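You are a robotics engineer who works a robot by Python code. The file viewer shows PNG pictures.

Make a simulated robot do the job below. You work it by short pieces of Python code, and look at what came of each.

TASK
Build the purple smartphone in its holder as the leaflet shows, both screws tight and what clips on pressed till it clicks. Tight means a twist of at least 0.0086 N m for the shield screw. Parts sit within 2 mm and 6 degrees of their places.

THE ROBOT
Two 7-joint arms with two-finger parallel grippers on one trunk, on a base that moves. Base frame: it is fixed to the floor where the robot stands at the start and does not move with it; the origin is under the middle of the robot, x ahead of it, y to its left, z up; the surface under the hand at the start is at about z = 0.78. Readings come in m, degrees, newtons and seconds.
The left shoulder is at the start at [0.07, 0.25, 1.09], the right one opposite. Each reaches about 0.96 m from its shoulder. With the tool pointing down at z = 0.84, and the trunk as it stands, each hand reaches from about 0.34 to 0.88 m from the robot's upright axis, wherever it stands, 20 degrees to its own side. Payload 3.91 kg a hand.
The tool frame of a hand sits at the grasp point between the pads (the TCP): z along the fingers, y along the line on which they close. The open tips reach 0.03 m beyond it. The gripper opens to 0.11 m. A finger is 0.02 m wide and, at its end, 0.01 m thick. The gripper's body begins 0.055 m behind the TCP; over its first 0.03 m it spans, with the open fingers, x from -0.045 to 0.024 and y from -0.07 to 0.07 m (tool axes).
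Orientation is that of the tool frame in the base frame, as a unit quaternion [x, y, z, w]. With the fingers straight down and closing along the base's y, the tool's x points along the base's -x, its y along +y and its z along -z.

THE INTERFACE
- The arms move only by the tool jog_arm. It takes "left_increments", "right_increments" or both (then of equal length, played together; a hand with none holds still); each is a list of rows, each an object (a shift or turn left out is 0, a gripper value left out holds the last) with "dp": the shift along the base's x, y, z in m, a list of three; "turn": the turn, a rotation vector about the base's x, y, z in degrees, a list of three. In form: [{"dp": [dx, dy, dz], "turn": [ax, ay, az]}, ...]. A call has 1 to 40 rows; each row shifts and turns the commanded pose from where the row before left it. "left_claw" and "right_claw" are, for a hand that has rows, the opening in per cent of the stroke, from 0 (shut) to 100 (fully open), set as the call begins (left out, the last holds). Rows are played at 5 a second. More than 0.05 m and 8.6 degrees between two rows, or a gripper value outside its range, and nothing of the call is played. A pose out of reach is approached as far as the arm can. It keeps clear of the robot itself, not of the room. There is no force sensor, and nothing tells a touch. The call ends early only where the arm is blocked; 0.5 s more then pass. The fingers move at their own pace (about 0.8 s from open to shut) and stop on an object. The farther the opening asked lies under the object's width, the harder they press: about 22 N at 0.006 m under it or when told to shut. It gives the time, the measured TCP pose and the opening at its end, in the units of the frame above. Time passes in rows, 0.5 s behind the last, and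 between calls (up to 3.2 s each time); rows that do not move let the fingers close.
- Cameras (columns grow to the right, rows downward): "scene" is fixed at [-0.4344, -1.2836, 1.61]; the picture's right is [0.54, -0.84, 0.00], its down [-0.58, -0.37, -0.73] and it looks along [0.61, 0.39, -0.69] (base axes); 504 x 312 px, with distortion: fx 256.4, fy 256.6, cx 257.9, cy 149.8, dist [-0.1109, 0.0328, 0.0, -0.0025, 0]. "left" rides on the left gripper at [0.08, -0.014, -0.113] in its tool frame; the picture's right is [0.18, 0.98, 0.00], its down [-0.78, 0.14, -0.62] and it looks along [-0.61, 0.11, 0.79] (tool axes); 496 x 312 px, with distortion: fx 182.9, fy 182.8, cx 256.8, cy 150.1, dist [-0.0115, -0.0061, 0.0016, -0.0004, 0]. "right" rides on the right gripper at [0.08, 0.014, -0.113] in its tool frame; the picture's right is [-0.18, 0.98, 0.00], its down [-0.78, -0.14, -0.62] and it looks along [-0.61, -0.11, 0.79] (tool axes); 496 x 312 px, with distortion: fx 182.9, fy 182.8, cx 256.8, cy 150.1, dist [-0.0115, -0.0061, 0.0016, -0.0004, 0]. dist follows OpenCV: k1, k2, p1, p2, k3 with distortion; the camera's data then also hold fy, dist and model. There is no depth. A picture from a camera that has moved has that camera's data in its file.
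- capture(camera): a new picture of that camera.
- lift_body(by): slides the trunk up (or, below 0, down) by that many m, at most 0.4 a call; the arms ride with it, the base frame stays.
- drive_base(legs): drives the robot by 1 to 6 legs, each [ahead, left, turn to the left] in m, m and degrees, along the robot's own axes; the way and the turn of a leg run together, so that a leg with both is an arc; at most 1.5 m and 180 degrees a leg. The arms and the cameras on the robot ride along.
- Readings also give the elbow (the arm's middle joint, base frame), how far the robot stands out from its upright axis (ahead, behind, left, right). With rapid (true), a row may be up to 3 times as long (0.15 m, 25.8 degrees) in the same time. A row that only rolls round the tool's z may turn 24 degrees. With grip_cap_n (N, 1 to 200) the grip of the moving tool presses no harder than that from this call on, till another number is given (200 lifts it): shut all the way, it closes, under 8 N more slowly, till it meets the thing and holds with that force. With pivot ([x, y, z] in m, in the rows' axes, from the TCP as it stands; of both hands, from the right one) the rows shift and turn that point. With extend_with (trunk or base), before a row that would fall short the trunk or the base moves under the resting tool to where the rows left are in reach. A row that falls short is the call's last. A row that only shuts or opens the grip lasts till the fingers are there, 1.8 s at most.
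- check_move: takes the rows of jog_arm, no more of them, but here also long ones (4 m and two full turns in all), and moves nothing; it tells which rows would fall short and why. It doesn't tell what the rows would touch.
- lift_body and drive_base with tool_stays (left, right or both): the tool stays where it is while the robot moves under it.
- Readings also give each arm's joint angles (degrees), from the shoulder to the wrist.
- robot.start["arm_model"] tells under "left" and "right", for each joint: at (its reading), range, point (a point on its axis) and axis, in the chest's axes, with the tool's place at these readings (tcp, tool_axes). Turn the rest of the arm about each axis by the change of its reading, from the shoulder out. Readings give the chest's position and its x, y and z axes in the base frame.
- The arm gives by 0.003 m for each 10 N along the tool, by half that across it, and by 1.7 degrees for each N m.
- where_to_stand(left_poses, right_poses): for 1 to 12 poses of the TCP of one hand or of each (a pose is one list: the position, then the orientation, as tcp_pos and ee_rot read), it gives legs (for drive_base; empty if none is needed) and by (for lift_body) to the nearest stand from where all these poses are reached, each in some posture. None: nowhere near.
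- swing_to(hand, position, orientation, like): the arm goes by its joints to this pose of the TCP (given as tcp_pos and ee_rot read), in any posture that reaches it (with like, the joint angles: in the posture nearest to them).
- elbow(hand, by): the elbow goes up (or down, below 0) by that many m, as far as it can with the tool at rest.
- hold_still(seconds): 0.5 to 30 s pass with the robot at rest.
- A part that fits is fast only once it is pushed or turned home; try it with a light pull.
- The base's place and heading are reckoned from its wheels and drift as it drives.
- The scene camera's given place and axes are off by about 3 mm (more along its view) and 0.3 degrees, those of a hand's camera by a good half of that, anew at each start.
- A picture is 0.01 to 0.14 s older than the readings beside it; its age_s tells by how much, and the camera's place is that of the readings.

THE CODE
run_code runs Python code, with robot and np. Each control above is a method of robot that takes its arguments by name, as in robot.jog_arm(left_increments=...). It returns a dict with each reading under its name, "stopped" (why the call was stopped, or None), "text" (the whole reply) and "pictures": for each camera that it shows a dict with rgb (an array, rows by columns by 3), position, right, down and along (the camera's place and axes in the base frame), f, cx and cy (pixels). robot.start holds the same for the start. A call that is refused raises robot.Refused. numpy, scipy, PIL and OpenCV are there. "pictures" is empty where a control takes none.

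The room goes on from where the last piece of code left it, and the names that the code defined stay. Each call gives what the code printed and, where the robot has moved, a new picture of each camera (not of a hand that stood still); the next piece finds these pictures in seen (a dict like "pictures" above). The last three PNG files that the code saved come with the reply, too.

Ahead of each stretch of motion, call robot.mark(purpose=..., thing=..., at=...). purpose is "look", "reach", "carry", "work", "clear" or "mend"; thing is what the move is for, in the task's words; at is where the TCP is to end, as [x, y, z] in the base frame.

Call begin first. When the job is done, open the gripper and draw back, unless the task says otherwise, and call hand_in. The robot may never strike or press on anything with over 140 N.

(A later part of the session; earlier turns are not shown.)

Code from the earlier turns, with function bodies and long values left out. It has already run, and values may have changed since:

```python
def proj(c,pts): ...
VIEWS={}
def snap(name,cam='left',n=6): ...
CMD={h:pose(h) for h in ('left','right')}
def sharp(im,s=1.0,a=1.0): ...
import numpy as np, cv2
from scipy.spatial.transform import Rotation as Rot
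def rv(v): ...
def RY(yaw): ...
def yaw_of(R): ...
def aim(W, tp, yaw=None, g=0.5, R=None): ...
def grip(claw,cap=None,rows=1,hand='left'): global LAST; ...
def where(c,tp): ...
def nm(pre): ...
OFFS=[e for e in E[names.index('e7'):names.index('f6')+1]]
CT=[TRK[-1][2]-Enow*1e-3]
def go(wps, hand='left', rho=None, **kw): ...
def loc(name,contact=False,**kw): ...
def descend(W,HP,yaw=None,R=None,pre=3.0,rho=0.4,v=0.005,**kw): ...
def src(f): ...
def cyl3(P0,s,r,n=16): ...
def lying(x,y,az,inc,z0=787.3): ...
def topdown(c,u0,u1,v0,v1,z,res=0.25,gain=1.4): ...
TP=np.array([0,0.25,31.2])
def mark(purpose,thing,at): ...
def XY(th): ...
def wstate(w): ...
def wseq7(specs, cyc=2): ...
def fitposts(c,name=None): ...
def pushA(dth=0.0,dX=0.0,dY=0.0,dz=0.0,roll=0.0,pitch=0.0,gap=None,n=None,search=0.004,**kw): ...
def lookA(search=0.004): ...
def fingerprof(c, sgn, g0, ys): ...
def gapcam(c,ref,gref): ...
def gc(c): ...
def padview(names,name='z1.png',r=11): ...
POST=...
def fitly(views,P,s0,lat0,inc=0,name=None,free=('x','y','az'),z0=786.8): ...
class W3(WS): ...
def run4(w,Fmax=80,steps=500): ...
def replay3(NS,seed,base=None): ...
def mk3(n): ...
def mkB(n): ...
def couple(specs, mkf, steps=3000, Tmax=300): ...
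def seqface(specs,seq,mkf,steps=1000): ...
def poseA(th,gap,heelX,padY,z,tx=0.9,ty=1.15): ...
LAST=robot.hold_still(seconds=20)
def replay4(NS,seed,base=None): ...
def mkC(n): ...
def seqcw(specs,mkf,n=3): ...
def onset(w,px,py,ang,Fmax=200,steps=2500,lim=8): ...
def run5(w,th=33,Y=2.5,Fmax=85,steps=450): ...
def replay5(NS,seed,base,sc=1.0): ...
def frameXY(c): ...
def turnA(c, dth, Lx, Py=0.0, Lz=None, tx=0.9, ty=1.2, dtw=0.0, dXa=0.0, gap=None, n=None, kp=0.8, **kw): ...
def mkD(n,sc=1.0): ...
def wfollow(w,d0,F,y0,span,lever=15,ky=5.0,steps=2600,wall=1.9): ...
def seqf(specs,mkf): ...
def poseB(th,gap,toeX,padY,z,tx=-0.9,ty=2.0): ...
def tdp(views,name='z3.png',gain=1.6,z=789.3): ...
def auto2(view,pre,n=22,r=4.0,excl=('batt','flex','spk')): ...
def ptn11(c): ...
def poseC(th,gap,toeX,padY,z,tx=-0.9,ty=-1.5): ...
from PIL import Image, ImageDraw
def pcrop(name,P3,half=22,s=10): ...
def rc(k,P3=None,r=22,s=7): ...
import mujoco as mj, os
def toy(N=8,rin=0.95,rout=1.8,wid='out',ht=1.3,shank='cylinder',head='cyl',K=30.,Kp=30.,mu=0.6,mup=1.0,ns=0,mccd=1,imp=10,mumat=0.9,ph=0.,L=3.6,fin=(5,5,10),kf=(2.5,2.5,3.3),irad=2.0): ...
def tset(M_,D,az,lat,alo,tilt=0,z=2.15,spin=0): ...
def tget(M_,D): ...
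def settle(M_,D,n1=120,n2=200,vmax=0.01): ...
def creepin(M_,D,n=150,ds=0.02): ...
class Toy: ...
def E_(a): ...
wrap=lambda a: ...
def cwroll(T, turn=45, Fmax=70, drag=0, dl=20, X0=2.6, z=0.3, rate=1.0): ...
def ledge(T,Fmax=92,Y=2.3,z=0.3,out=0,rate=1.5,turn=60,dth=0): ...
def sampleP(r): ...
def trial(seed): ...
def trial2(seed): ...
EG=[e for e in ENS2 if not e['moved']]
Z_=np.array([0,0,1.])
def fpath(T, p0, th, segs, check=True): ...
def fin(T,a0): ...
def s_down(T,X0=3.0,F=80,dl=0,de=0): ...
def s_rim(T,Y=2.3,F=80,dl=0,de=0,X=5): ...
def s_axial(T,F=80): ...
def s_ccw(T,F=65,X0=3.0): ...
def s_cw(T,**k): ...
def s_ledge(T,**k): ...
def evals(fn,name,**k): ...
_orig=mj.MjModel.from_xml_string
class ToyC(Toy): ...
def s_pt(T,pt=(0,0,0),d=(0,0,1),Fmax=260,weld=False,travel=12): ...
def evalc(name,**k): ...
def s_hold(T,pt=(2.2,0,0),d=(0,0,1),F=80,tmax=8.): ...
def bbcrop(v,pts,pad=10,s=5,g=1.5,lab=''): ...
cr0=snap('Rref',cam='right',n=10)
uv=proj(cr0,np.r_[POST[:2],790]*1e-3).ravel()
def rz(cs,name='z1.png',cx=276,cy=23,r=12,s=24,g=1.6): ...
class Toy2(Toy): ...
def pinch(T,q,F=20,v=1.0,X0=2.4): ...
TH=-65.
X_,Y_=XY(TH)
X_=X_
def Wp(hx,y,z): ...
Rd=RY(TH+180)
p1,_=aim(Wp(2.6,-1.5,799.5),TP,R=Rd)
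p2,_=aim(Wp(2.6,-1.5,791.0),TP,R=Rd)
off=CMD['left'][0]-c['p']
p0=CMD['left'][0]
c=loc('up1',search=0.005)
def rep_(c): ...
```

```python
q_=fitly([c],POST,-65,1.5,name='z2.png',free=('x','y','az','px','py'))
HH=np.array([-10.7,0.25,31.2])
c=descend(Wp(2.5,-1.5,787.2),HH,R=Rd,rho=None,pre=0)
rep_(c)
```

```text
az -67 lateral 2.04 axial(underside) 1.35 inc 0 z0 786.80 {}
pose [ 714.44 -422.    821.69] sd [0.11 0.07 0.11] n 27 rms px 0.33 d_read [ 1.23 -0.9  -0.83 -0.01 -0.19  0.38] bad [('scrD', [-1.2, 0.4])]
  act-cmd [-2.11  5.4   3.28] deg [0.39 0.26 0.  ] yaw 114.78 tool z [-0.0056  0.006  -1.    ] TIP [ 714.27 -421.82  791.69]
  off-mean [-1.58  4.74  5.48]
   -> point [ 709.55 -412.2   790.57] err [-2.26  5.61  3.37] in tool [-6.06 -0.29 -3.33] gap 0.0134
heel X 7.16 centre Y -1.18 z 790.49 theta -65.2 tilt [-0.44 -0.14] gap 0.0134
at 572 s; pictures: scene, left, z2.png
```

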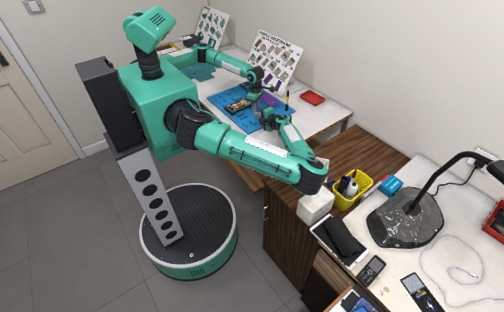

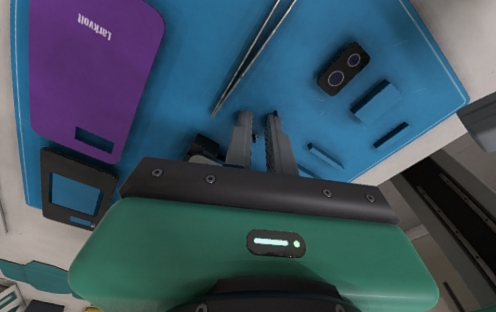

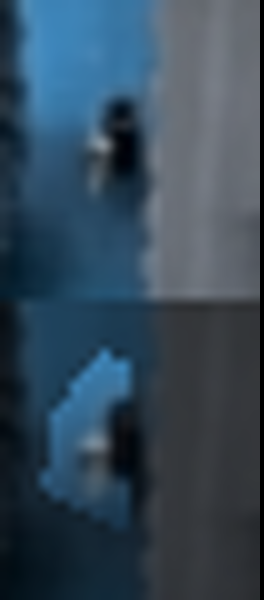

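```python
p0,R0=CMD['left']
p3,_=aim(Wp(2.7,-1.6,790.0),TP,R=Rd); p4,_=aim(Wp(2.5,-1.6,787.6),TP,R=Rd)
print(p0,p3,p4)
go([(p3,Rd,0.005),(p4,Rd,0.002)],quiet=True); c=loc('up2',contact=True); rep_(c)
Image.fromarray(bbcrop(c,[np.r_[POST[:2],790]],pad=30,s=14,g=1.8)).save('z1.png')
```

```text
[ 0.71443512 -0.42200082  0.82168799] [ 0.71211455 -0.41802506  0.82119942] [ 0.71203002 -0.4178438   0.81879942]
pose [ 713.99 -421.77  817.9 ] sd [0.09 0.07 0.11] n 23 rms px 0.34 d_read [ 1.07 -1.07  0.28  0.02 -0.02  0.28] bad [('scrD', [-0.9, 0.2])]
  act-cmd [ 1.96 -3.92 -0.9 ] deg [-0.07 -0.2   0.11] yaw 115.11 tool z [ 0.0035 -0.0013 -1.    ] TIP [ 714.09 -421.81  787.9 ]
  off-mean [0.37 0.82 4.58]
heel X 7.09 centre Y -1.38 z 786.70 theta -64.9 tilt [0.15 0.15] gap 0.0131
at 577 s; pictures: scene, left, z1.png
```

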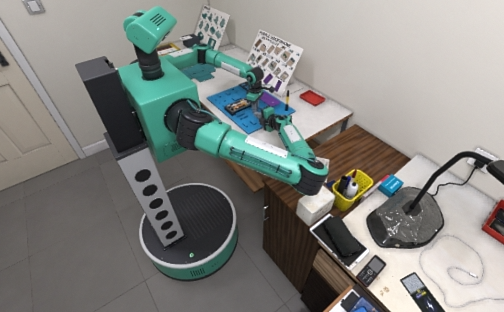

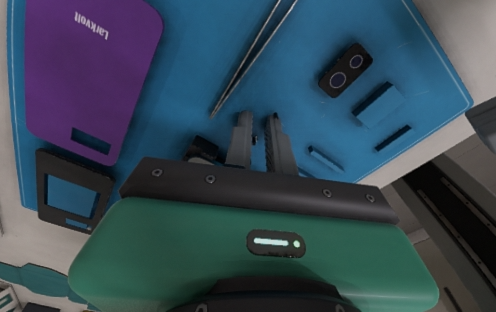

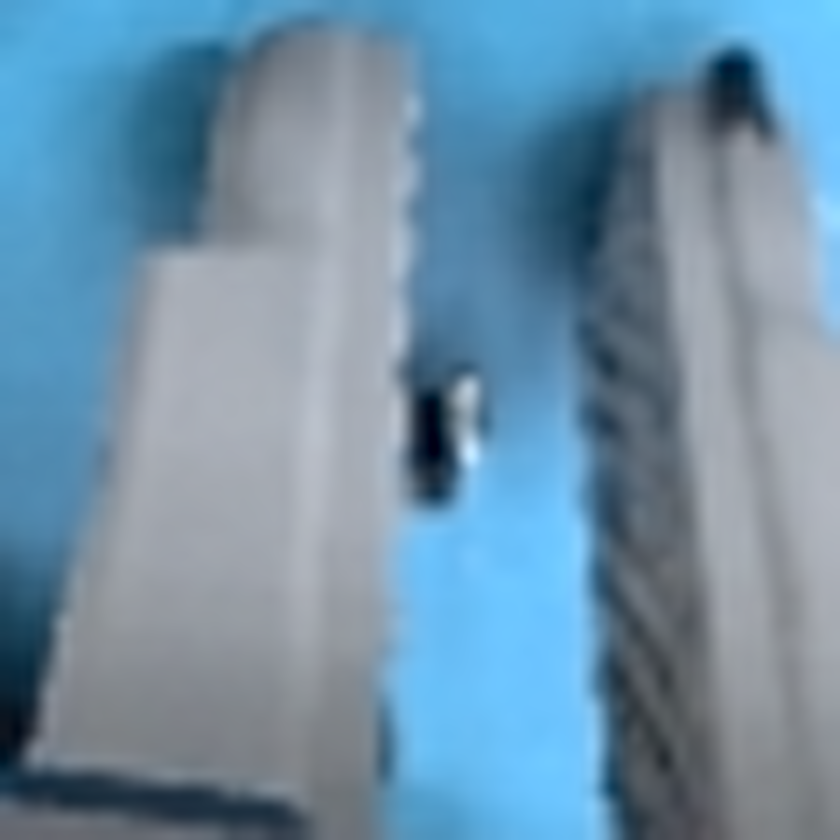

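```python
p0,R0=CMD['left']
go([(p0+[0,0,0.0045],None,0.004),(p0+[0,0,0.0052]+(-4.5*X_-0.2*Y_)*1e-3,None,0.003)],quiet=True); c=loc('up3'); rep_(c)
q_=fitly([c,VIEWS['up1'],VIEWS['cx1']],POST,-65,1.5,name='z2.png',free=('x','y','az','px','py'))
Image.fromarray(bbcrop(c,[np.r_[POST[:2],790]],pad=30,s=14,g=1.8)).save('z1.png')
```

```text
pose [ 711.34 -419.89  819.28] sd [0.1  0.07 0.11] n 27 rms px 0.40 d_read [ 0.64 -1.24 -0.44  0.01 -0.1   0.37] bad [('scrD', [-1.7, 0.0]), ('Cfped5', [0.9, 0.2])]
  act-cmd [-0.56 -2.11 -3.82] deg [-0.19 -0.19  0.08] yaw 115.19 tool z [ 0.0069 -0.0045 -1.    ] TIP [ 711.55 -420.02  789.29]
  off-mean [-0.19 -1.29  0.76]
heel X 4.41 centre Y -2.95 z 788.08 theta -64.8 tilt [0.4  0.25] gap 0.0131
az -70 lateral 1.64 axial(underside) 1.34 inc 0 z0 786.80 {}
at 581 s; pictures: scene, z2.png, z1.png
```

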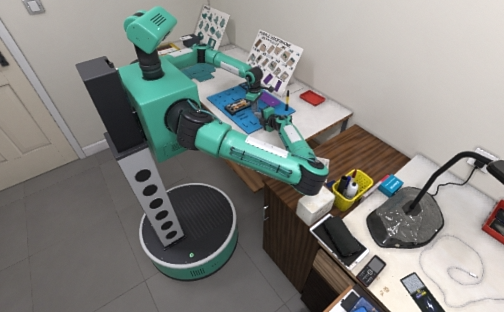

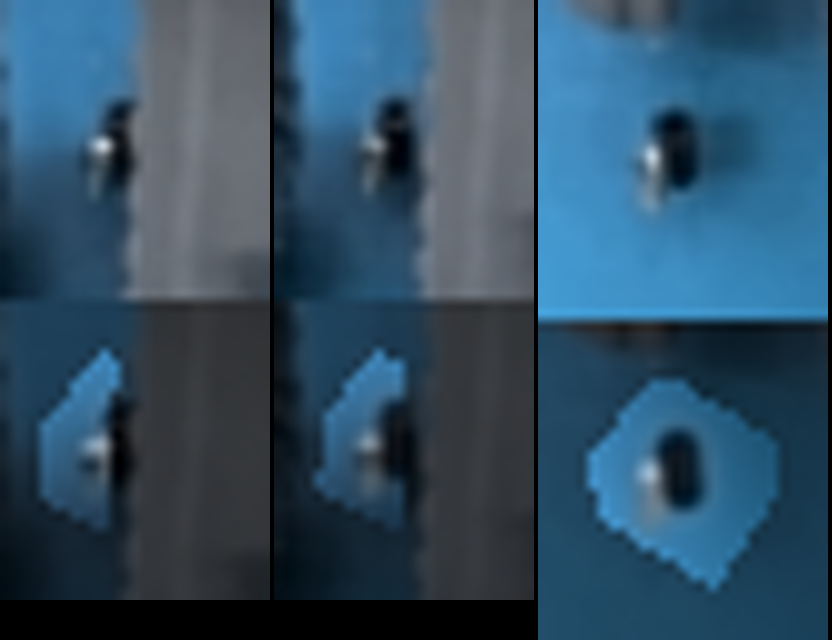

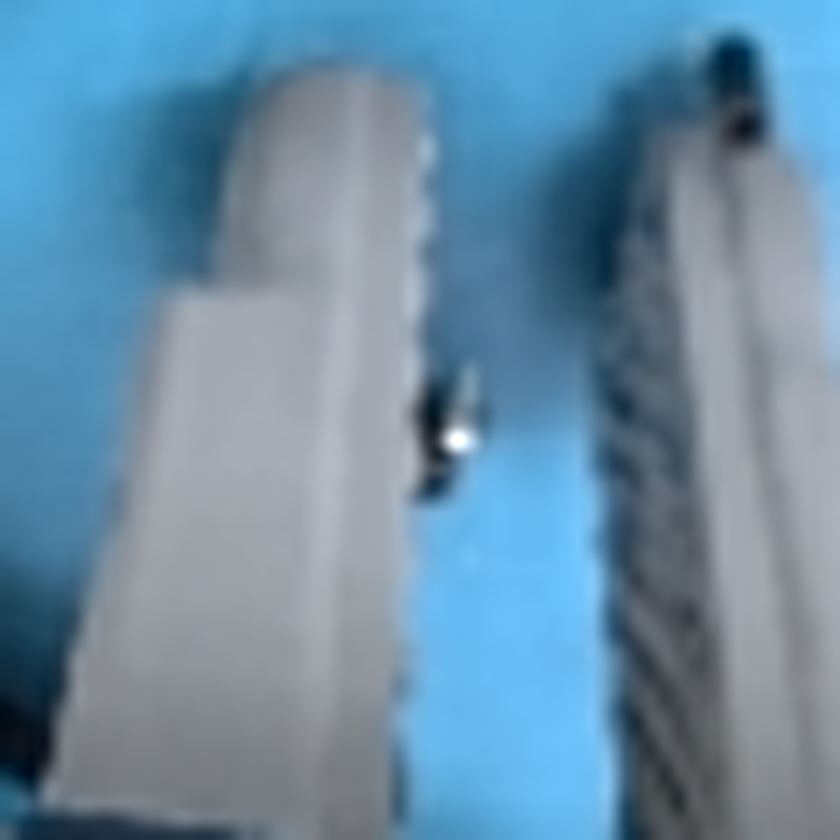

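```python
p0,R0=CMD['left']
go([(p0+(-1.4*X_+0.6*Y_-0.5*Z_)*1e-3,None,0.002)],quiet=True); c=loc('up4'); rep_(c)
```

```text
pose [ 712.22 -417.34  819.5 ] sd [0.09 0.06 0.1 ] n 27 rms px 0.38 d_read [ 1.49 -0.93 -0.63  0.03 -0.03  0.33] bad [('scrD', [-2.1, 0.3])]
  act-cmd [0.93 1.03 0.72] deg [-0.05  0.07  0.08] yaw 115.27 tool z [ 0.0058 -0.0054 -1.    ] TIP [ 712.4 -417.5  789.5]
  off-mean [ 0.82 -0.27  1.48]
heel X 2.48 centre Y -1.13 z 788.30 theta -64.7 tilt [0.42 0.17] gap 0.0131
at 581 s; pictures: scene
```

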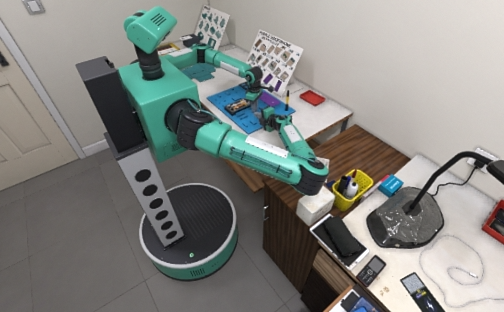

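```python
p0,R0=CMD['left']
go([(p0+(0.1*X_-0.4*Y_-1.2*Z_)*1e-3,None,0.002)],quiet=True); c=loc('up5',contact=True); rep_(c)
e=where(c,[-10.7,0.25,31.2])-POST
if 1.95<e@X_<3.3 and where(c,TP)[2]<787.8:
    grip(0,200,rows=3); c=loc('up6',contact=True); rep_(c)
```

```text
pose [ 710.91 -417.77  817.89] sd [0.11 0.07 0.12] n 26 rms px 0.38 d_read [ 0.76 -1.05 -0.47 -0.02 -0.14  0.34] bad [('scrD', [-1.1, 0.1]), ('Cfped4', [-0.3, -0.8]), ('Cfped5', [1.1, 0.3])]
  act-cmd [-1.   -0.17 -0.41] deg [ 0.02 -0.04 -0.04] yaw 115.23 tool z [ 0.0065 -0.005  -1.    ] TIP [ 711.1  -417.92  787.89]
  off-mean [-0.21 -0.26  0.93]
heel X 2.30 centre Y -2.47 z 786.69 theta -64.8 tilt [0.42 0.22] gap 0.0131
t=582.8 gap 0.0002 None
pose [ 711.67 -417.34  818.01] sd [0.1  0.06 0.11] n 27 rms px 0.35 d_read [ 0.47 -1.33 -0.66 -0.01 -0.11  0.26] bad [('Afped3', [0.4, 0.8]), ('Bshped2', [0.8, 0.9]), ('Cshped3', [-0.5, -0.8])]
  act-cmd [0.76 0.42 0.12] deg [ 0.09 -0.03  0.02] yaw 115.24 tool z [ 0.007  -0.0035 -1.    ] TIP [ 711.88 -417.45  788.01]
  off-mean [0.55 0.17 1.05]
heel X 2.21 centre Y -1.57 z 786.81 theta -64.8 tilt [0.35 0.28] gap 0.0002
at 583 s; pictures: scene, left
```

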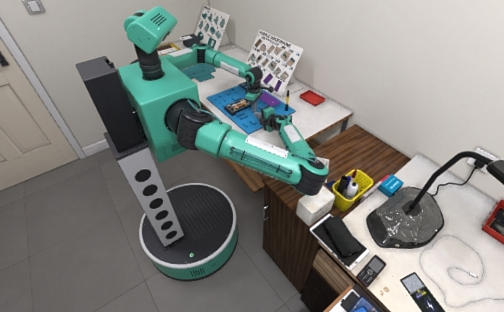

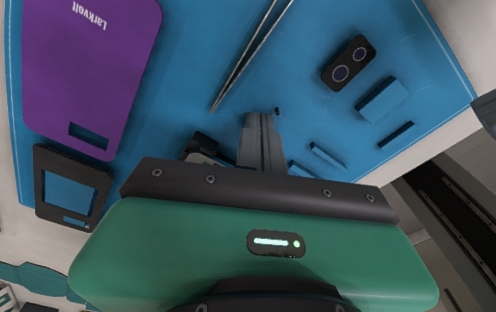

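```python
p0,R0=CMD['left']
go([(p0+[0,0,0.0035],None,0.0007)],quiet=True); c=loc('up7',contact=True,n=3); rep_(c); print(LAST['clock'])
LAST=robot.hold_still(seconds=3); c=loc('up8',contact=True,n=3); rep_(c); print(LAST['clock'])
```

```text
pose [ 711.72 -417.26  817.98] sd [0.1  0.06 0.11] n 26 rms px 0.34 d_read [-0.35 -1.08  0.15 -0.01 -0.15  0.31] bad [('scrD', [-0.8, 0.3]), ('Bshped2', [0.6, 0.8]), ('Cshped3', [-0.5, -0.8])]
  act-cmd [ 0.06  0.08 -3.53] deg [-0.14  0.06  0.02] yaw 115.27 tool z [ 0.006 -0.006 -1.   ] TIP [ 711.9  -417.44  787.98]
  off-mean [ 0.6   0.25 -2.48]
heel X 2.21 centre Y -1.55 z 786.78 theta -64.7 tilt [0.46 0.17] gap 0.0002
583.9
pose [ 711.79 -417.22  818.24] sd [0.1  0.07 0.11] n 25 rms px 0.34 d_read [-0.31 -1.07  0.18 -0.04 -0.1   0.31] bad [('scrD', [-1.2, 0.3])]
  act-cmd [0.07 0.04 0.26] deg [-0.06  0.05  0.02] yaw 115.29 tool z [ 0.0052 -0.0069 -1.    ] TIP [ 711.94 -417.43  788.24]
  off-mean [ 0.67  0.29 -2.22]
heel X 2.22 centre Y -1.51 z 787.04 theta -64.7 tilt [0.49 0.1 ] gap 0.0002
586.9
at 587 s; pictures: scene
```

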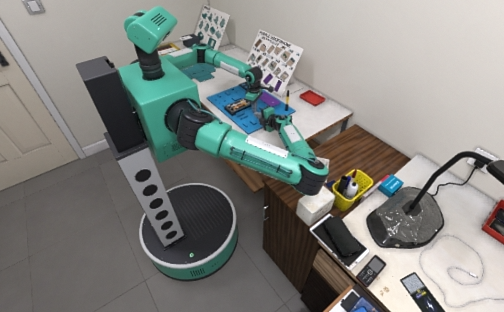

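```python
p0,R0=CMD['left']
go([(p0+[0,0,0.0015],None,0.0007)],quiet=True); c=loc('up9',contact=True,n=3); rep_(c); print(LAST['clock'])
for k in range(2):
    LAST=robot.hold_still(seconds=5); c=loc(nm('up'),contact=True,n=3); rep_(c); print(LAST['clock'])
```

```text
pose [ 711.83 -417.21  818.37] sd [0.1  0.07 0.1 ] n 27 rms px 0.38 d_read [ 0.72 -1.54 -1.41  0.06 -0.09  0.43] bad [('Afped3', [0.1, 0.8]), ('Cshped3', [-0.5, -1.0]), ('Cfped5', [1.4, 0.4])]
  act-cmd [ 0.04  0.01 -1.37] deg [-0.02 -0.02  0.07] yaw 115.36 tool z [ 0.0056 -0.0073 -1.    ] TIP [ 711.99 -417.43  788.37]
  off-mean [ 0.71  0.3  -3.59]
heel X 2.24 centre Y -1.48 z 787.17 theta -64.6 tilt [0.52 0.11] gap 0.0002
587.8
pose [ 711.82 -417.2   818.79] sd [0.1  0.07 0.11] n 27 rms px 0.46 d_read [ 0.46 -1.42 -1.3   0.06 -0.09  0.38] bad [('scrD', [-2.0, 0.2]), ('Afped3', [0.5, 0.9]), ('Cshped3', [-0.6, -1.1]), ('Cfped4', [-0.3, -0.8])]
  act-cmd [-0.01  0.01  0.42] deg [ 0.01  0.   -0.05] yaw 115.31 tool z [ 0.0055 -0.0072 -1.    ] TIP [ 711.98 -417.42  788.79]
  off-mean [ 0.7   0.31 -3.17]
heel X 2.23 centre Y -1.48 z 787.59 theta -64.7 tilt [0.51 0.11] gap 0.0002
592.8
pose [ 711.78 -417.22  819.19] sd [0.09 0.06 0.1 ] n 28 rms px 0.45 d_read [ 0.41 -1.44 -0.89  0.03 -0.08  0.37] bad [('scrD', [-2.2, 0.0]), ('Afped3', [0.7, 1.0]), ('Bfped5', [-0.9, -0.3]), ('Cfped5', [0.8, 0.3])]
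  act-cmd [-0.04 -0.02  0.4 ] deg [-0.03  0.   -0.  ] yaw 115.31 tool z [ 0.0054 -0.0078 -1.    ] TIP [ 711.94 -417.45  789.19]
  off-mean [ 0.66  0.29 -2.77]
heel X 2.24 centre Y -1.53 z 787.99 theta -64.7 tilt [0.54 0.09] gap 0.0002
597.8
at 598 s; pictures: scene
```

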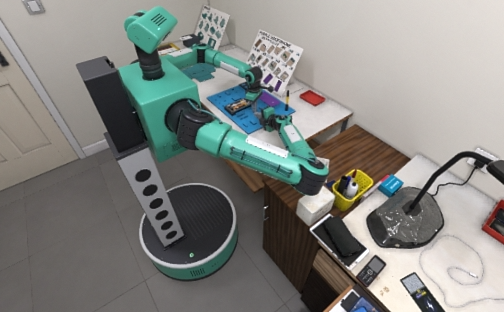

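```python
def liftstep(dz,T_):
    global LAST
    p0,R0=CMD['left']
    if dz: go([(p0+[0,0,dz*1e-3],None,0.0007)],quiet=True)
    LAST=robot.hold_still(seconds=T_)
    import io,contextlib
    with contextlib.redirect_stdout(io.StringIO()): c=loc(nm('up'),contact=True,n=3)
    print('t %.1f lag'%LAST['clock'],c['off'].round(2),'dread',((c['p']-c['tcp'])*1e3).round(1),end=' '); rep_(c); return c
for k in range(3):
    c=liftstep(np.clip(4.0+c['off'][2],0,1.5),8)
    if c['off'][2]>-1.5: break
```

```text
t 606.4 lag [ 0.7   0.22 -3.33] dread [ 0.7 -0.8 -0.3] heel X 2.26 centre Y -1.48 z 788.66 theta -64.7 tilt [0.42 0.14] gap 0.0002
t 614.9 lag [ 0.64  0.22 -3.15] dread [ 1.  -0.6 -2.4] heel X 2.14 centre Y -1.49 z 789.51 theta -64.8 tilt [0.26 0.21] gap 0.0002
t 623.4 lag [ 0.63  0.15 -3.45] dread [ 0.9 -0.6 -1.8] heel X 2.26 centre Y -1.54 z 790.06 theta -64.8 tilt [0.36 0.21] gap 0.0002
at 623 s; pictures: scene, left
```

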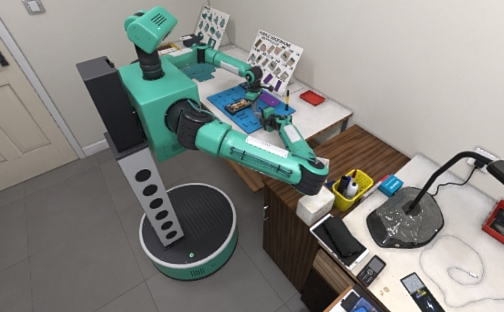

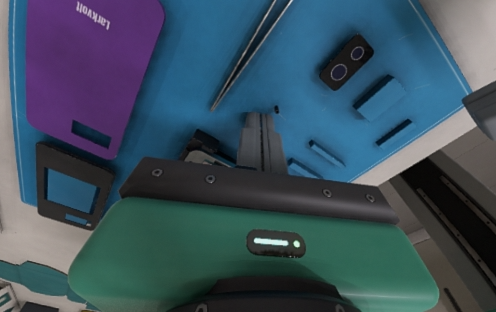

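```python
for k in range(4):
    c=liftstep(np.clip(4.0+c['off'][2],0,1.5),8)
    if c['off'][2]>-1.8: break
cr=snap(nm('R'),cam='right'); rz([cr0,cr],r=16,s=18,cy=25)
```

```text
t 632.0 lag [ 0.78  0.2  -3.21] dread [ 0.5 -1.6 -0.2] heel X 2.28 centre Y -1.46 z 790.85 theta -64.7 tilt [0.36 0.1 ] gap 0.0002
t 640.7 lag [ 0.81  0.22 -3.08] dread [ 1.2 -0.9 -0.4] heel X 2.30 centre Y -1.50 z 791.77 theta -64.7 tilt [ 0.41 -0.04] gap 0.0002
t 649.3 lag [ 0.78  0.14 -3.24] dread [ 0.7 -1.2 -1.3] heel X 2.27 centre Y -1.51 z 792.53 theta -64.8 tilt [0.26 0.03] gap 0.0002
t 657.8 lag [ 0.82  0.18 -1.86] dread [ 0.8 -0.4  0.1] heel X 2.32 centre Y -1.49 z 794.67 theta -64.8 tilt [ 0.36 -0.03] gap 0.0002
at 658 s; pictures: scene, left, z1.png
```

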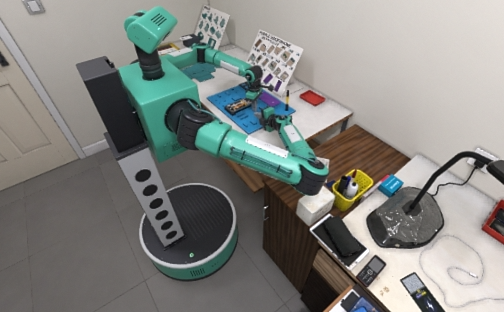

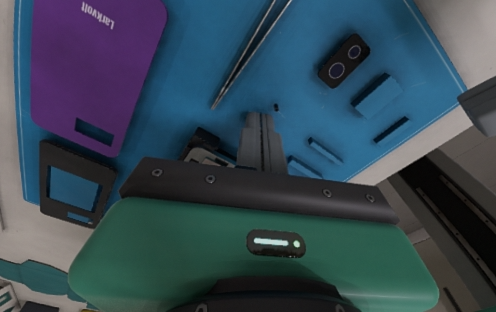

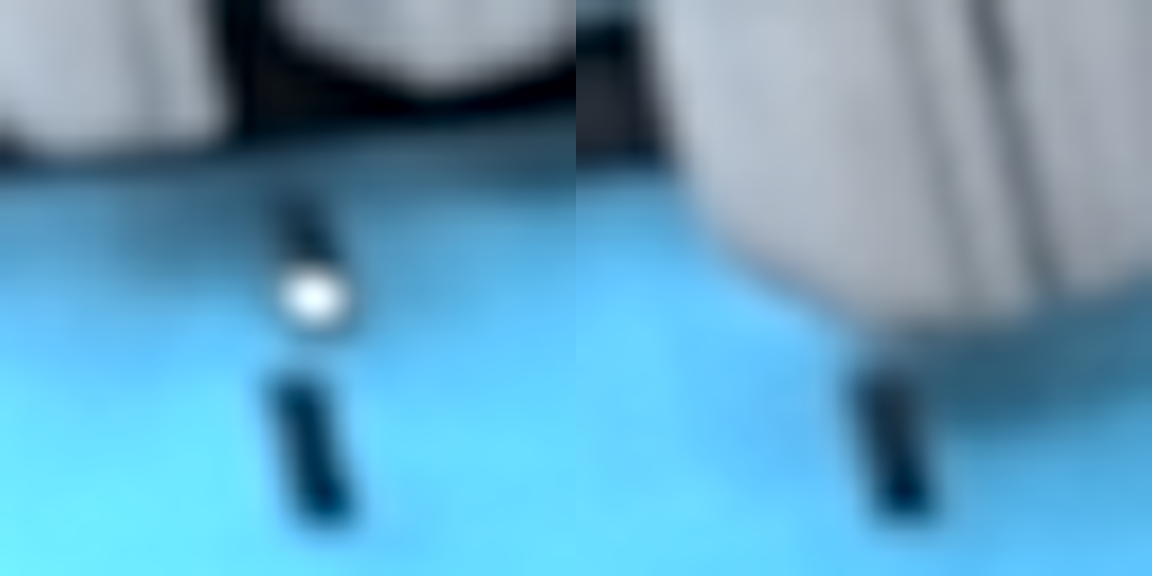

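```python
c=liftstep(1.2,5)
c=liftstep(1.2,4)
```

```text
t 663.3 lag [ 0.2  -0.64  1.24] dread [ 0.5  0.1 -0.1] heel X 2.77 centre Y -2.30 z 798.96 theta -64.8 tilt [0.32 0.11] gap 0.0
t 667.8 lag [ 0.31 -0.66  1.2 ] dread [ 0.5 -0.7 -0.1] heel X 2.84 centre Y -2.22 z 800.13 theta -64.9 tilt [0.34 0.1 ] gap 0.0
at 668 s; pictures: scene, left
```

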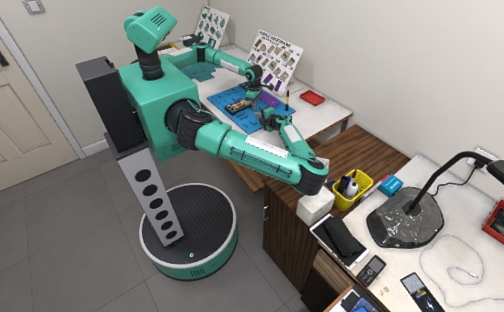

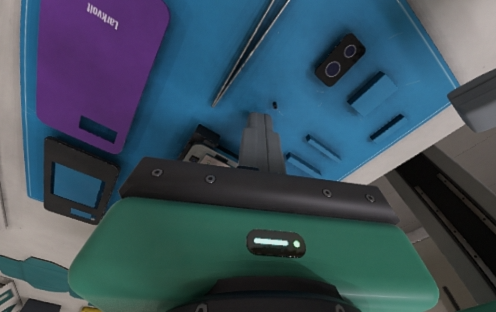

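```python
cr=snap(nm('R'),cam='right'); rz([cr0,cr],r=22,s=18,cy=25)
ims=[bbcrop(v,[np.r_[POST[:2],790]],pad=60,s=7,g=1.6) for v in (VIEWS['cx1'],c)]
H_=min(i.shape[0] for i in ims); Image.fromarray(np.concatenate([i[:H_] for i in ims],1)).save('z2.png')
```

```text
at 668 s; pictures: z1.png, z2.png
```

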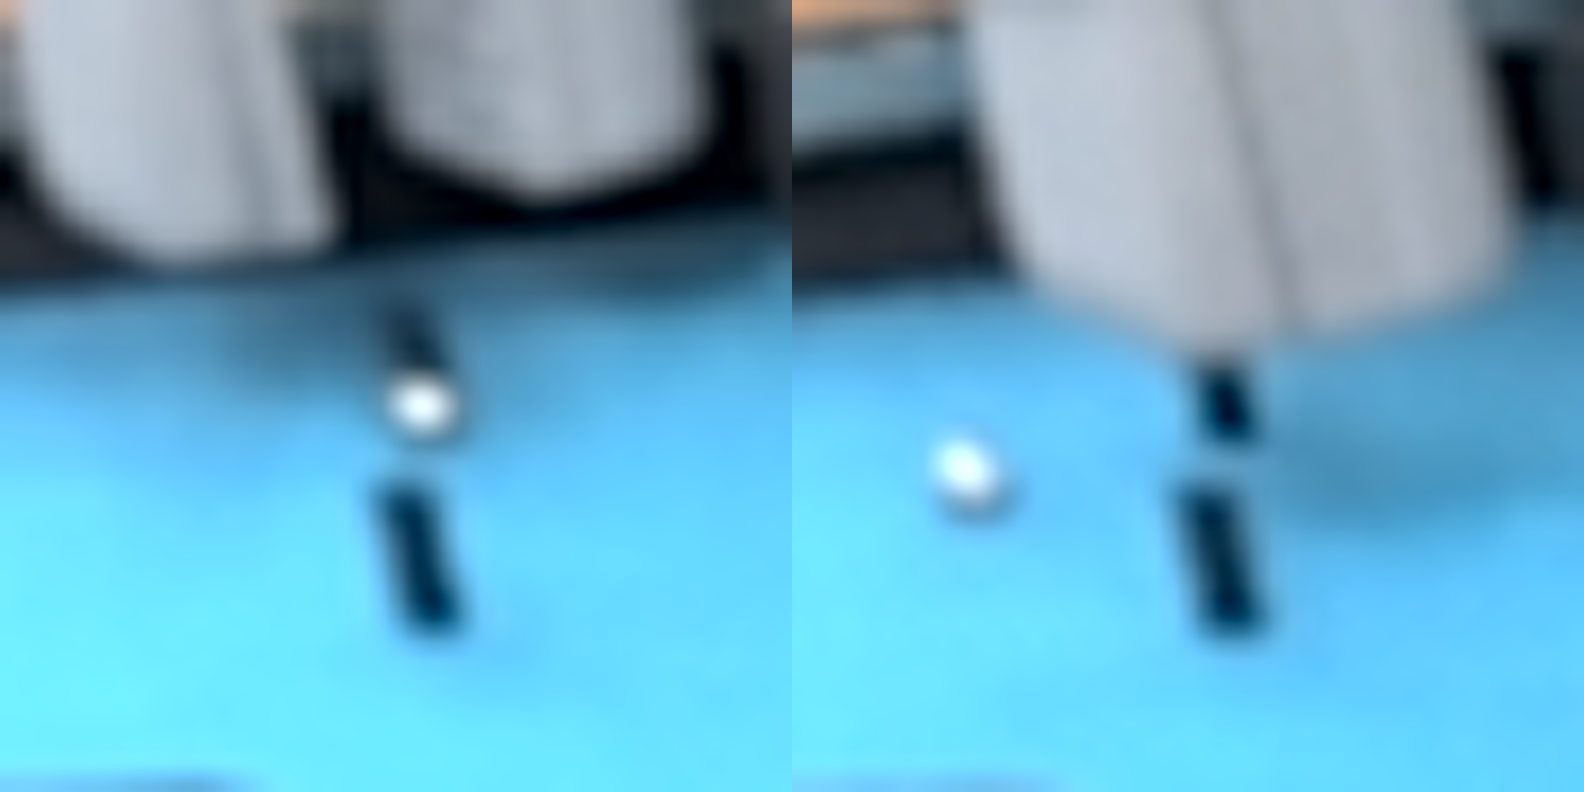

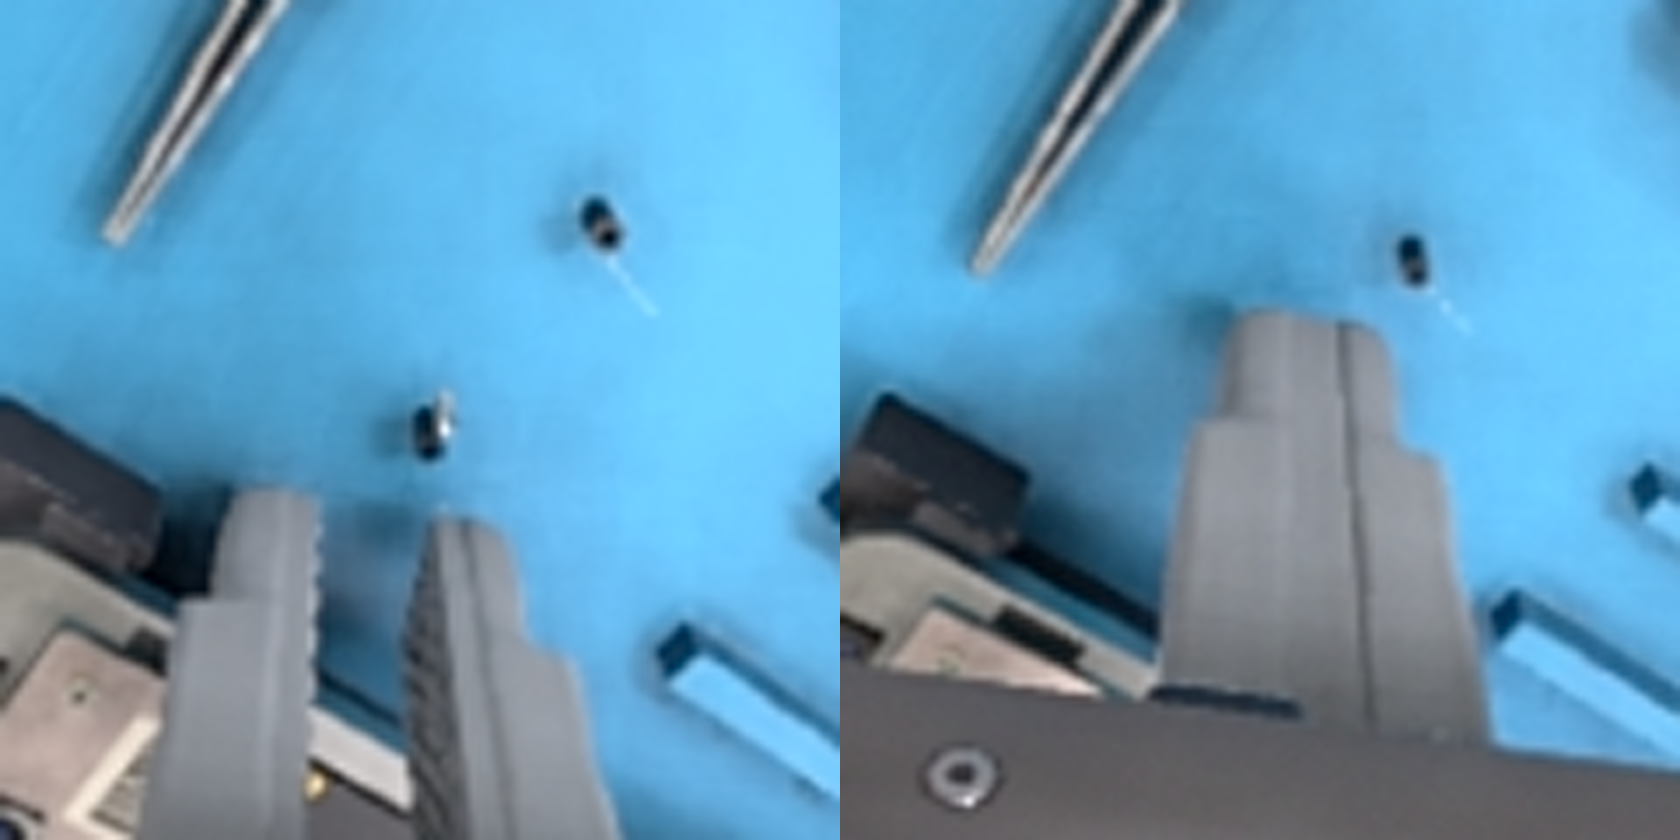

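```python
def blob(cc,x0,y0,r=4):
    im=cc['f32'][y0-r:y0+r+1,x0-r:x0+r+1,0]; w=np.clip(im-np.median(im)-10,0,None); yy,xx=np.mgrid[y0-r:y0+r+1,x0-r:x0+r+1]; return np.array([(w*xx).sum(),(w*yy).sum()])/w.sum()
sub=cr['f32'][25:47,266:290,0]; iy,ix=np.unravel_index(sub.argmax(),sub.shape); b1=blob(cr,266+ix,25+iy); b0=blob(cr0,277,23); print(b0,b1)
from scipy.optimize import least_squares
def back(cc,uv,z): return least_squares(lambda p:proj(cc,np.r_[p,z]*1e-3).ravel()-uv,[700,-410],x_scale=1).x
print(back(cr0,b0,789),back(cr,b1,788.7))
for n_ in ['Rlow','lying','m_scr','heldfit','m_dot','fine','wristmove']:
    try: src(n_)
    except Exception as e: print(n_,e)
```

```text
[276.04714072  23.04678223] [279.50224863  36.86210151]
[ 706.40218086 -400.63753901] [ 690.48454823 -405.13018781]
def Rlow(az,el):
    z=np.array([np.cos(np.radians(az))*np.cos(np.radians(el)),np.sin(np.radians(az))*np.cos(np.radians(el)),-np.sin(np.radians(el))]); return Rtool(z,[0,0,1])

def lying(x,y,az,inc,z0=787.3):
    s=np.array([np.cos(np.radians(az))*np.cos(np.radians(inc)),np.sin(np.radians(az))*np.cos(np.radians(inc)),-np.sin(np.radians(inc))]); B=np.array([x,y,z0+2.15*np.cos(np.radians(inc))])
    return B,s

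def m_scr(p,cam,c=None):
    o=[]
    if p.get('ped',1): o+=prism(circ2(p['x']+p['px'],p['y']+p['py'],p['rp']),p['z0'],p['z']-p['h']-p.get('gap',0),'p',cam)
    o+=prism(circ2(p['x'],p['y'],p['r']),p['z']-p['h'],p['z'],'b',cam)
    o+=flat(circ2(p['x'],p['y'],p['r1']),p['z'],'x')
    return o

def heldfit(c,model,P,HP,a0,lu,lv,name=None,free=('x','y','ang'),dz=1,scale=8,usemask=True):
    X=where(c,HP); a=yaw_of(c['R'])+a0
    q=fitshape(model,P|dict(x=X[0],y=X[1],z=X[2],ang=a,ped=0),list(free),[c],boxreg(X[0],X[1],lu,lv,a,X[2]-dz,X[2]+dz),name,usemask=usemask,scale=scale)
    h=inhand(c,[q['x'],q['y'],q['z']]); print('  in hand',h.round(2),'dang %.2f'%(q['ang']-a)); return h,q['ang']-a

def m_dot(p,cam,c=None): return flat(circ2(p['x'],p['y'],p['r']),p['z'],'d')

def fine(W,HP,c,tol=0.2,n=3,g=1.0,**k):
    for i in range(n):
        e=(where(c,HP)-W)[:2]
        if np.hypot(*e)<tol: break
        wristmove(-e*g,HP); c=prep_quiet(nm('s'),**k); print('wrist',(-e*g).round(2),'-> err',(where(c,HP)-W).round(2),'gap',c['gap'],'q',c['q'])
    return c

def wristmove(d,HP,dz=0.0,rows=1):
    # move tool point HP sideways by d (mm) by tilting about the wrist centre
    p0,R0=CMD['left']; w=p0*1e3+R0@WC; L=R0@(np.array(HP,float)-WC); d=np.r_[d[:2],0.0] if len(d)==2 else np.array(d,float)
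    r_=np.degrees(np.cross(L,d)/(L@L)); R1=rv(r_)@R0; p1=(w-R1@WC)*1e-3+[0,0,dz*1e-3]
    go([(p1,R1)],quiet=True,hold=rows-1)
at 668 s; pictures: none, as the robot has not moved
```

```python
SB=np.array([691,-412.5,788.5])
mark('mend','fallen screw',np.array([688,-405,840])*1e-3)
W=SB-6*X_+1.5*Y_; W[2]=806
p1,_=aim(W,TP,R=Rd); p0=CMD['left'][0]
go([(p0+[0,0,0.004],None,0.006),(p1,Rd,0.008)],quiet=True,claw=14/1.104,grip_cap_n=200)
c=loc('fb1',search=0.004); print(where(c,TP))
Image.fromarray(bbcrop(c,[SB],pad=28,s=16,g=1.7)).save('z1.png')
im=topdown(c,SB[0]-10,SB[0]+10,SB[1]-10,SB[1]+10,788.5,res=0.03,gain=1.6); Image.fromarray(im).save('z2.png')
```

```text
pose [ 690.1  -405.95  837.05] sd [0.08 0.08 0.11] n 39 rms px 0.38 d_read [ 0.61 -1.38 -0.33 -0.03 -0.02  0.34] bad [('Adeco2', [-0.2, 0.7]), ('Adeco5', [0.6, 1.7]), ('Bfped5', [0.7, 0.7]), ('Cshped3', [-0.7, -1.1])]
  act-cmd [ 0.11  0.3  -0.15] deg [-0.26 -0.25  0.16] yaw 115.16 tool z [ 0.0043 -0.0046 -1.    ] TIP [ 690.23 -406.09  807.05]
  off-mean [ 0.42 -0.36  1.05]
[ 690.00616327 -406.1993218   805.85062788]
at 669 s; pictures: scene, left, z1.png, z2.png
```

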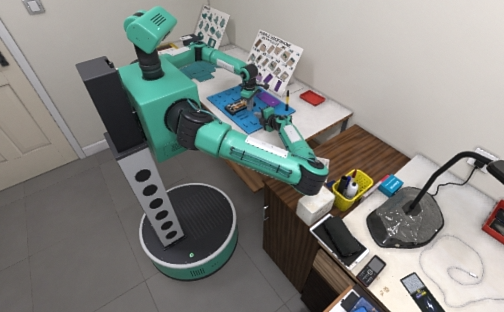

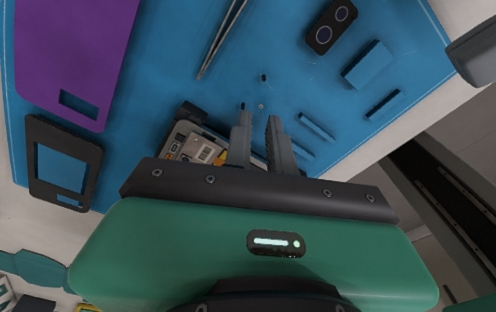

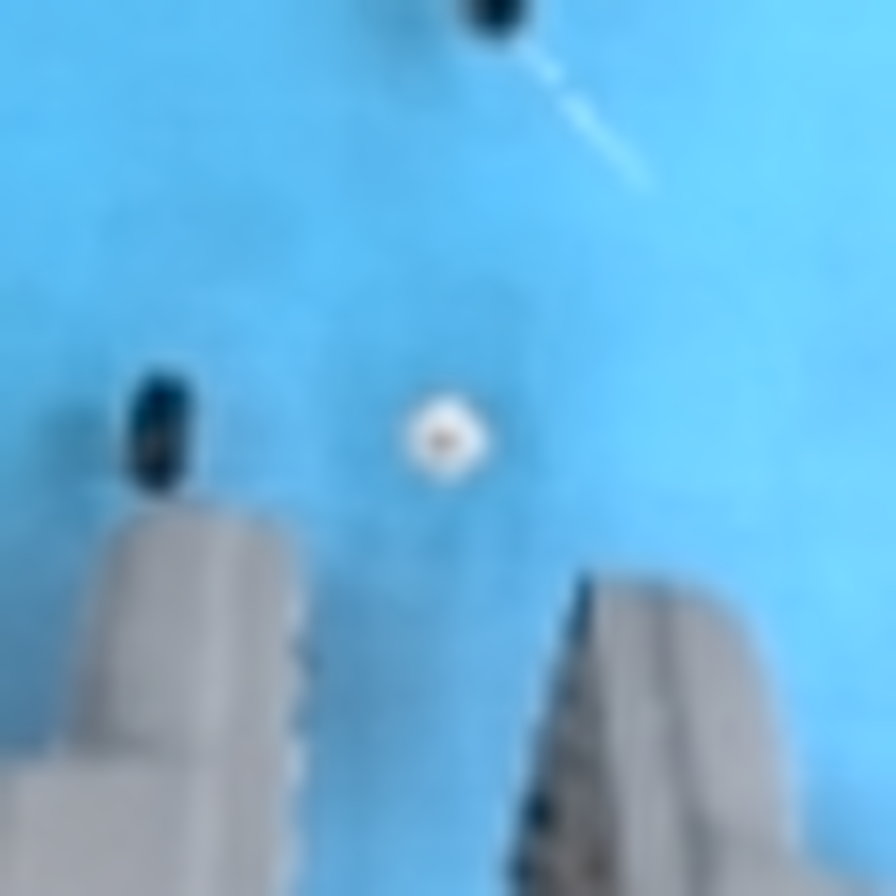

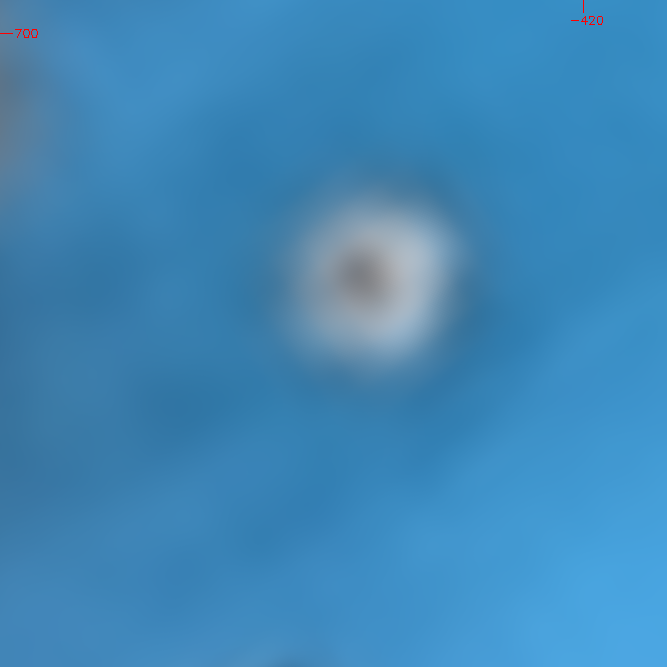

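```python
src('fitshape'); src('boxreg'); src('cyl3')
c=VIEWS['fb1']; cr=snap(nm('R'),cam='right',n=12)
def rawz(cc,uv,r=7,s=50,g=1.5,rot=0):
    x,y=np.round(uv).astype(int); im=cc['f32'][y-r:y+r+1,x-r:x+r+1]; im=np.clip(im*g,0,255).astype(np.uint8); im=cv2.resize(im,None,fx=s,fy=s,interpolation=cv2.INTER_NEAREST); return np.ascontiguousarray(np.rot90(im,rot))
a=rawz(c,proj(c,np.array([692.8,-413.7,788.5])*1e-3).ravel(),g=1.3); b=rawz(cr,b1,rot=-1,g=1.2)
Image.fromarray(np.concatenate([a,b],1)).save('z1.png')
print(c['position'],cr['position'])
```

```text
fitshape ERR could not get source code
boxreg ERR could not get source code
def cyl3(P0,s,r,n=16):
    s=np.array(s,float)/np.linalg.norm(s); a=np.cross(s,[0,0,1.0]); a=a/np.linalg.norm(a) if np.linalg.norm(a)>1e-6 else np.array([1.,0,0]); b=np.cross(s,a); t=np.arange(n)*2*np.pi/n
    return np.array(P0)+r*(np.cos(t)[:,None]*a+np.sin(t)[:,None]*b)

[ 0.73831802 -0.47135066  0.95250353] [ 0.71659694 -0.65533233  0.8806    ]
at 669 s; pictures: z1.png
```

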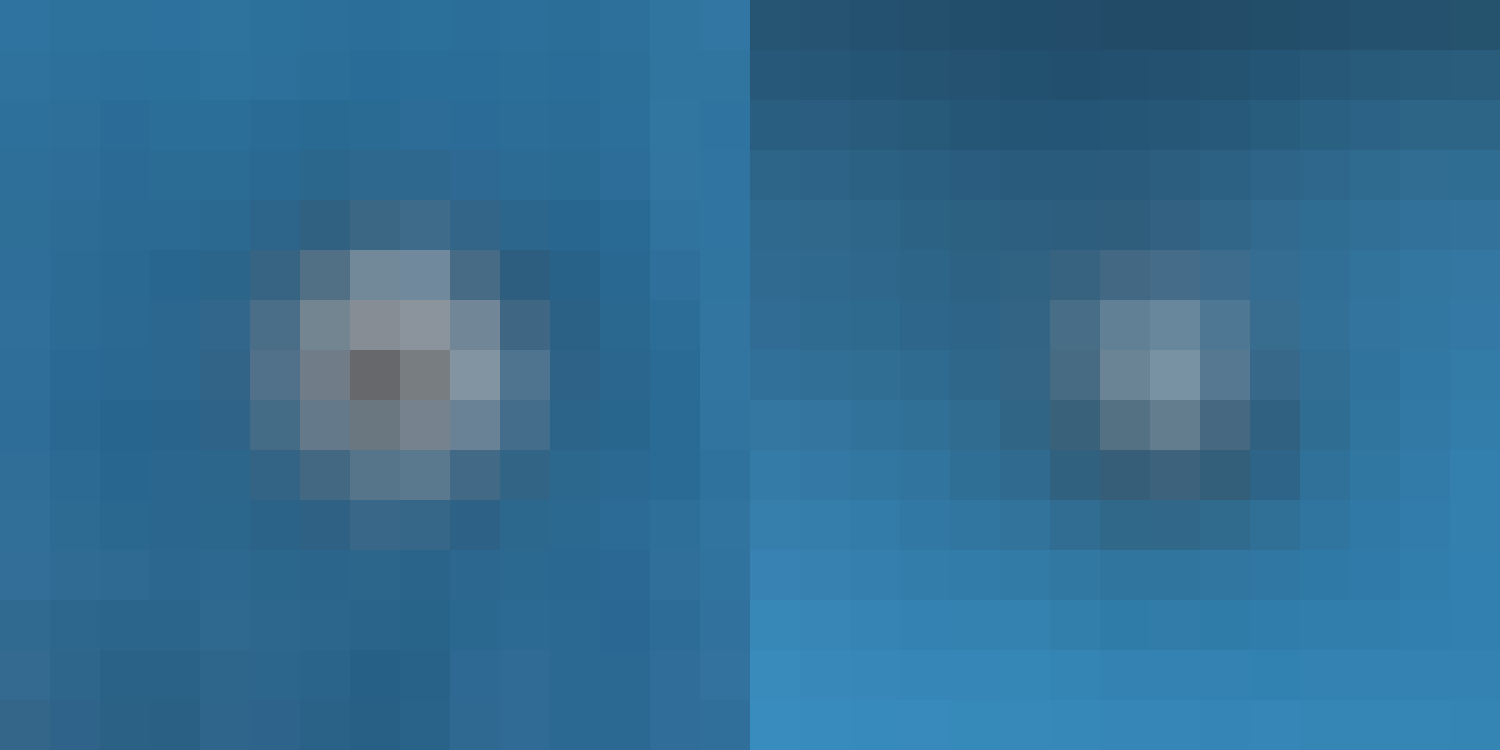

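```python
from scipy.ndimage import gaussian_filter
def parts_scr(B,s,cam):
    hd=np.r_[cyl3(B,s,2.15,24),cyl3(B-1.3*s,s,2.15,24)]; sk=np.r_[cyl3(B,s,0.82),cyl3(B+3.6*s,s,0.82)]
    if (cam-B)@s>0: return [(hd,'side'),(cyl3(B,s,2.15,24),'face'),(sk,'sk'),(cyl3(B+3.6*s,s,0.82),'face')]
    return [(sk,'sk'),(hd,'side'),(cyl3(B-1.3*s,s,2.15,24),'face'),(cyl3(B-1.3*s,s,0.9),'rec')]
def rend(cc,parts,x0,y0,n,sig,ss=16):
    names_=['side','face','sk','rec']; lab=np.zeros((n*ss,n*ss),np.uint8)
    for P,k in parts:
        uv=(proj(cc,P*1e-3)-[x0-.5,y0-.5])*ss-.5; h=cv2.convexHull(uv.astype(np.float32)).reshape(-1,2); cv2.fillConvexPoly(lab,np.round(h*16).astype(np.int32),names_.index(k)+1,cv2.LINE_8,4)
    return np.stack([cv2.resize(gaussian_filter((lab==i+1).astype(np.float32),sig*ss),(n,n),interpolation=cv2.INTER_AREA) for i in range(4)],-1)
def fitpose(cc,mk_,p0,uv,n=11,sig=0.45):
    x0,y0=np.round(uv).astype(int)-n//2; im=cc['f32'][y0:y0+n,x0:x0+n].reshape(-1,3); yy,xx=np.mgrid[:n,:n].reshape(2,-1)/n-.5
    def res(p):
        A=rend(cc,parts_scr(*mk_(p),cc['position']*1e3),x0,y0,n,sig).reshape(-1,4); bg=1-A.sum(1); A=np.c_[A,bg,bg*xx,bg*yy,bg*(xx**2+yy**2)]
        reg=np.zeros((3,8)); reg[0,[0,1]]=[.15,-.15]; reg[1,[2,1]]=[.15,-.15]; reg[2,[3,1]]=[.15,-.15]
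        co=np.linalg.lstsq(np.r_[A,reg],np.r_[im,np.zeros((3,3))],rcond=None)[0]; res.co=co; return (np.r_[A,reg]@co-np.r_[im,np.zeros((3,3))]).ravel()
    from scipy.optimize import minimize
    r=minimize(lambda p:(res(p)**2).mean(),p0,method='Nelder-Mead',options=dict(xatol=0.02,fatol=0.005,initial_simplex=np.r_[[p0],p0+np.eye(len(p0))*0.5])); res(r.x); return r.x,np.sqrt(r.fun),res.co[:4].round()
uvl=proj(c,np.array([692.8,-413.7,788.5])*1e-3).ravel(); pr0=back(cr,b1,788.5)
for cc,uv,p0 in ((c,uvl,np.array([692.8,-413.7])),(cr,b1,pr0)):
    x,e,co=fitpose(cc,lambda p:(np.r_[p,788.1],Z_),p0,uv); print('head down',x.round(2),e.round(2),co[:,0])
    for az in range(0,360,30):
        x,e,co=fitpose(cc,lambda p:lying(p[0],p[1],az,20,786.8),p0,uv); print('  lying',az,x.round(2),e.round(2),co[:,0])
```

```text
head down [ 692.42 -413.43] 3.15 [ 85. 102.  75. 102.]
  lying 0 [ 690.69 -414.24] 5.86 [ 49.  16. 122.   2.]
  lying 30 [ 692.79 -413.93] 5.5 [105.  82.  75. 158.]
  lying 60 [ 692.93 -413.72] 4.3 [103.  94.  62. 121.]
  lying 90 [ 692.74 -413.53] 3.78 [ 98.  96.  53. 110.]
  lying 120 [ 692.54 -413.67] 3.84 [104.  89.  55. 116.]
  lying 150 [ 692.36 -413.78] 4.01 [106.  90.  51. 109.]
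  lying 180 [ 692.24 -413.92] 4.26 [105. 100.  55.  85.]
  lying 210 [ 692.15 -414.26] 4.77 [108. 110.  50.  64.]
  lying 240 [ 692.3  -414.89] 5.46 [109. 123.  41.  92.]
  lying 270 [ 692.69 -415.14] 6.16 [122. 131.  46. 156.]
  lying 300 [ 692.87 -414.35] 6.41 [108. 153.  73. 153.]
  lying 330 [ 690.93 -413.34] 5.91 [ 40. 128. 120. 128.]
head down [ 691.24 -408.73] 3.73 [ 35.  60. 115.  60.]
  lying 0 [ 691.62 -406.41] 5.13 [113. 109.  55. 143.]
  lying 30 [ 691.23 -405.87] 4.61 [107.  73.  49. 105.]
  lying 60 [ 691.78 -406.13] 4.39 [ 34.  85.  58. 108.]
  lying 90 [ 691.16 -406.12] 4.48 [ 45.  76.  76. 114.]
  lying 120 [ 690.59 -406.4 ] 4.39 [ 53.  78.  74. 114.]
  lying 150 [ 690.21 -406.65] 4.47 [ 66.  88.  41. 113.]
  lying 180 [ 690.42 -406.76] 4.88 [ 99.  94.  50. 144.]
  lying 210 [ 692.25 -403.75] 4.94 [ 41.  49. 115.  49.]
  lying 240 [ 691.52 -404.43] 4.61 [ 43.  66. 114.  66.]
  lying 270 [ 690.99 -405.11] 4.41 [ 50.  74. 111.  74.]
  lying 300 [ 690.5  -404.57] 4.69 [ 43.  70. 115.  70.]
  lying 330 [ 689.6  -403.82] 5.1 [ 40.  51. 118.  51.]
at 669 s; pictures: none, as the robot has not moved
```

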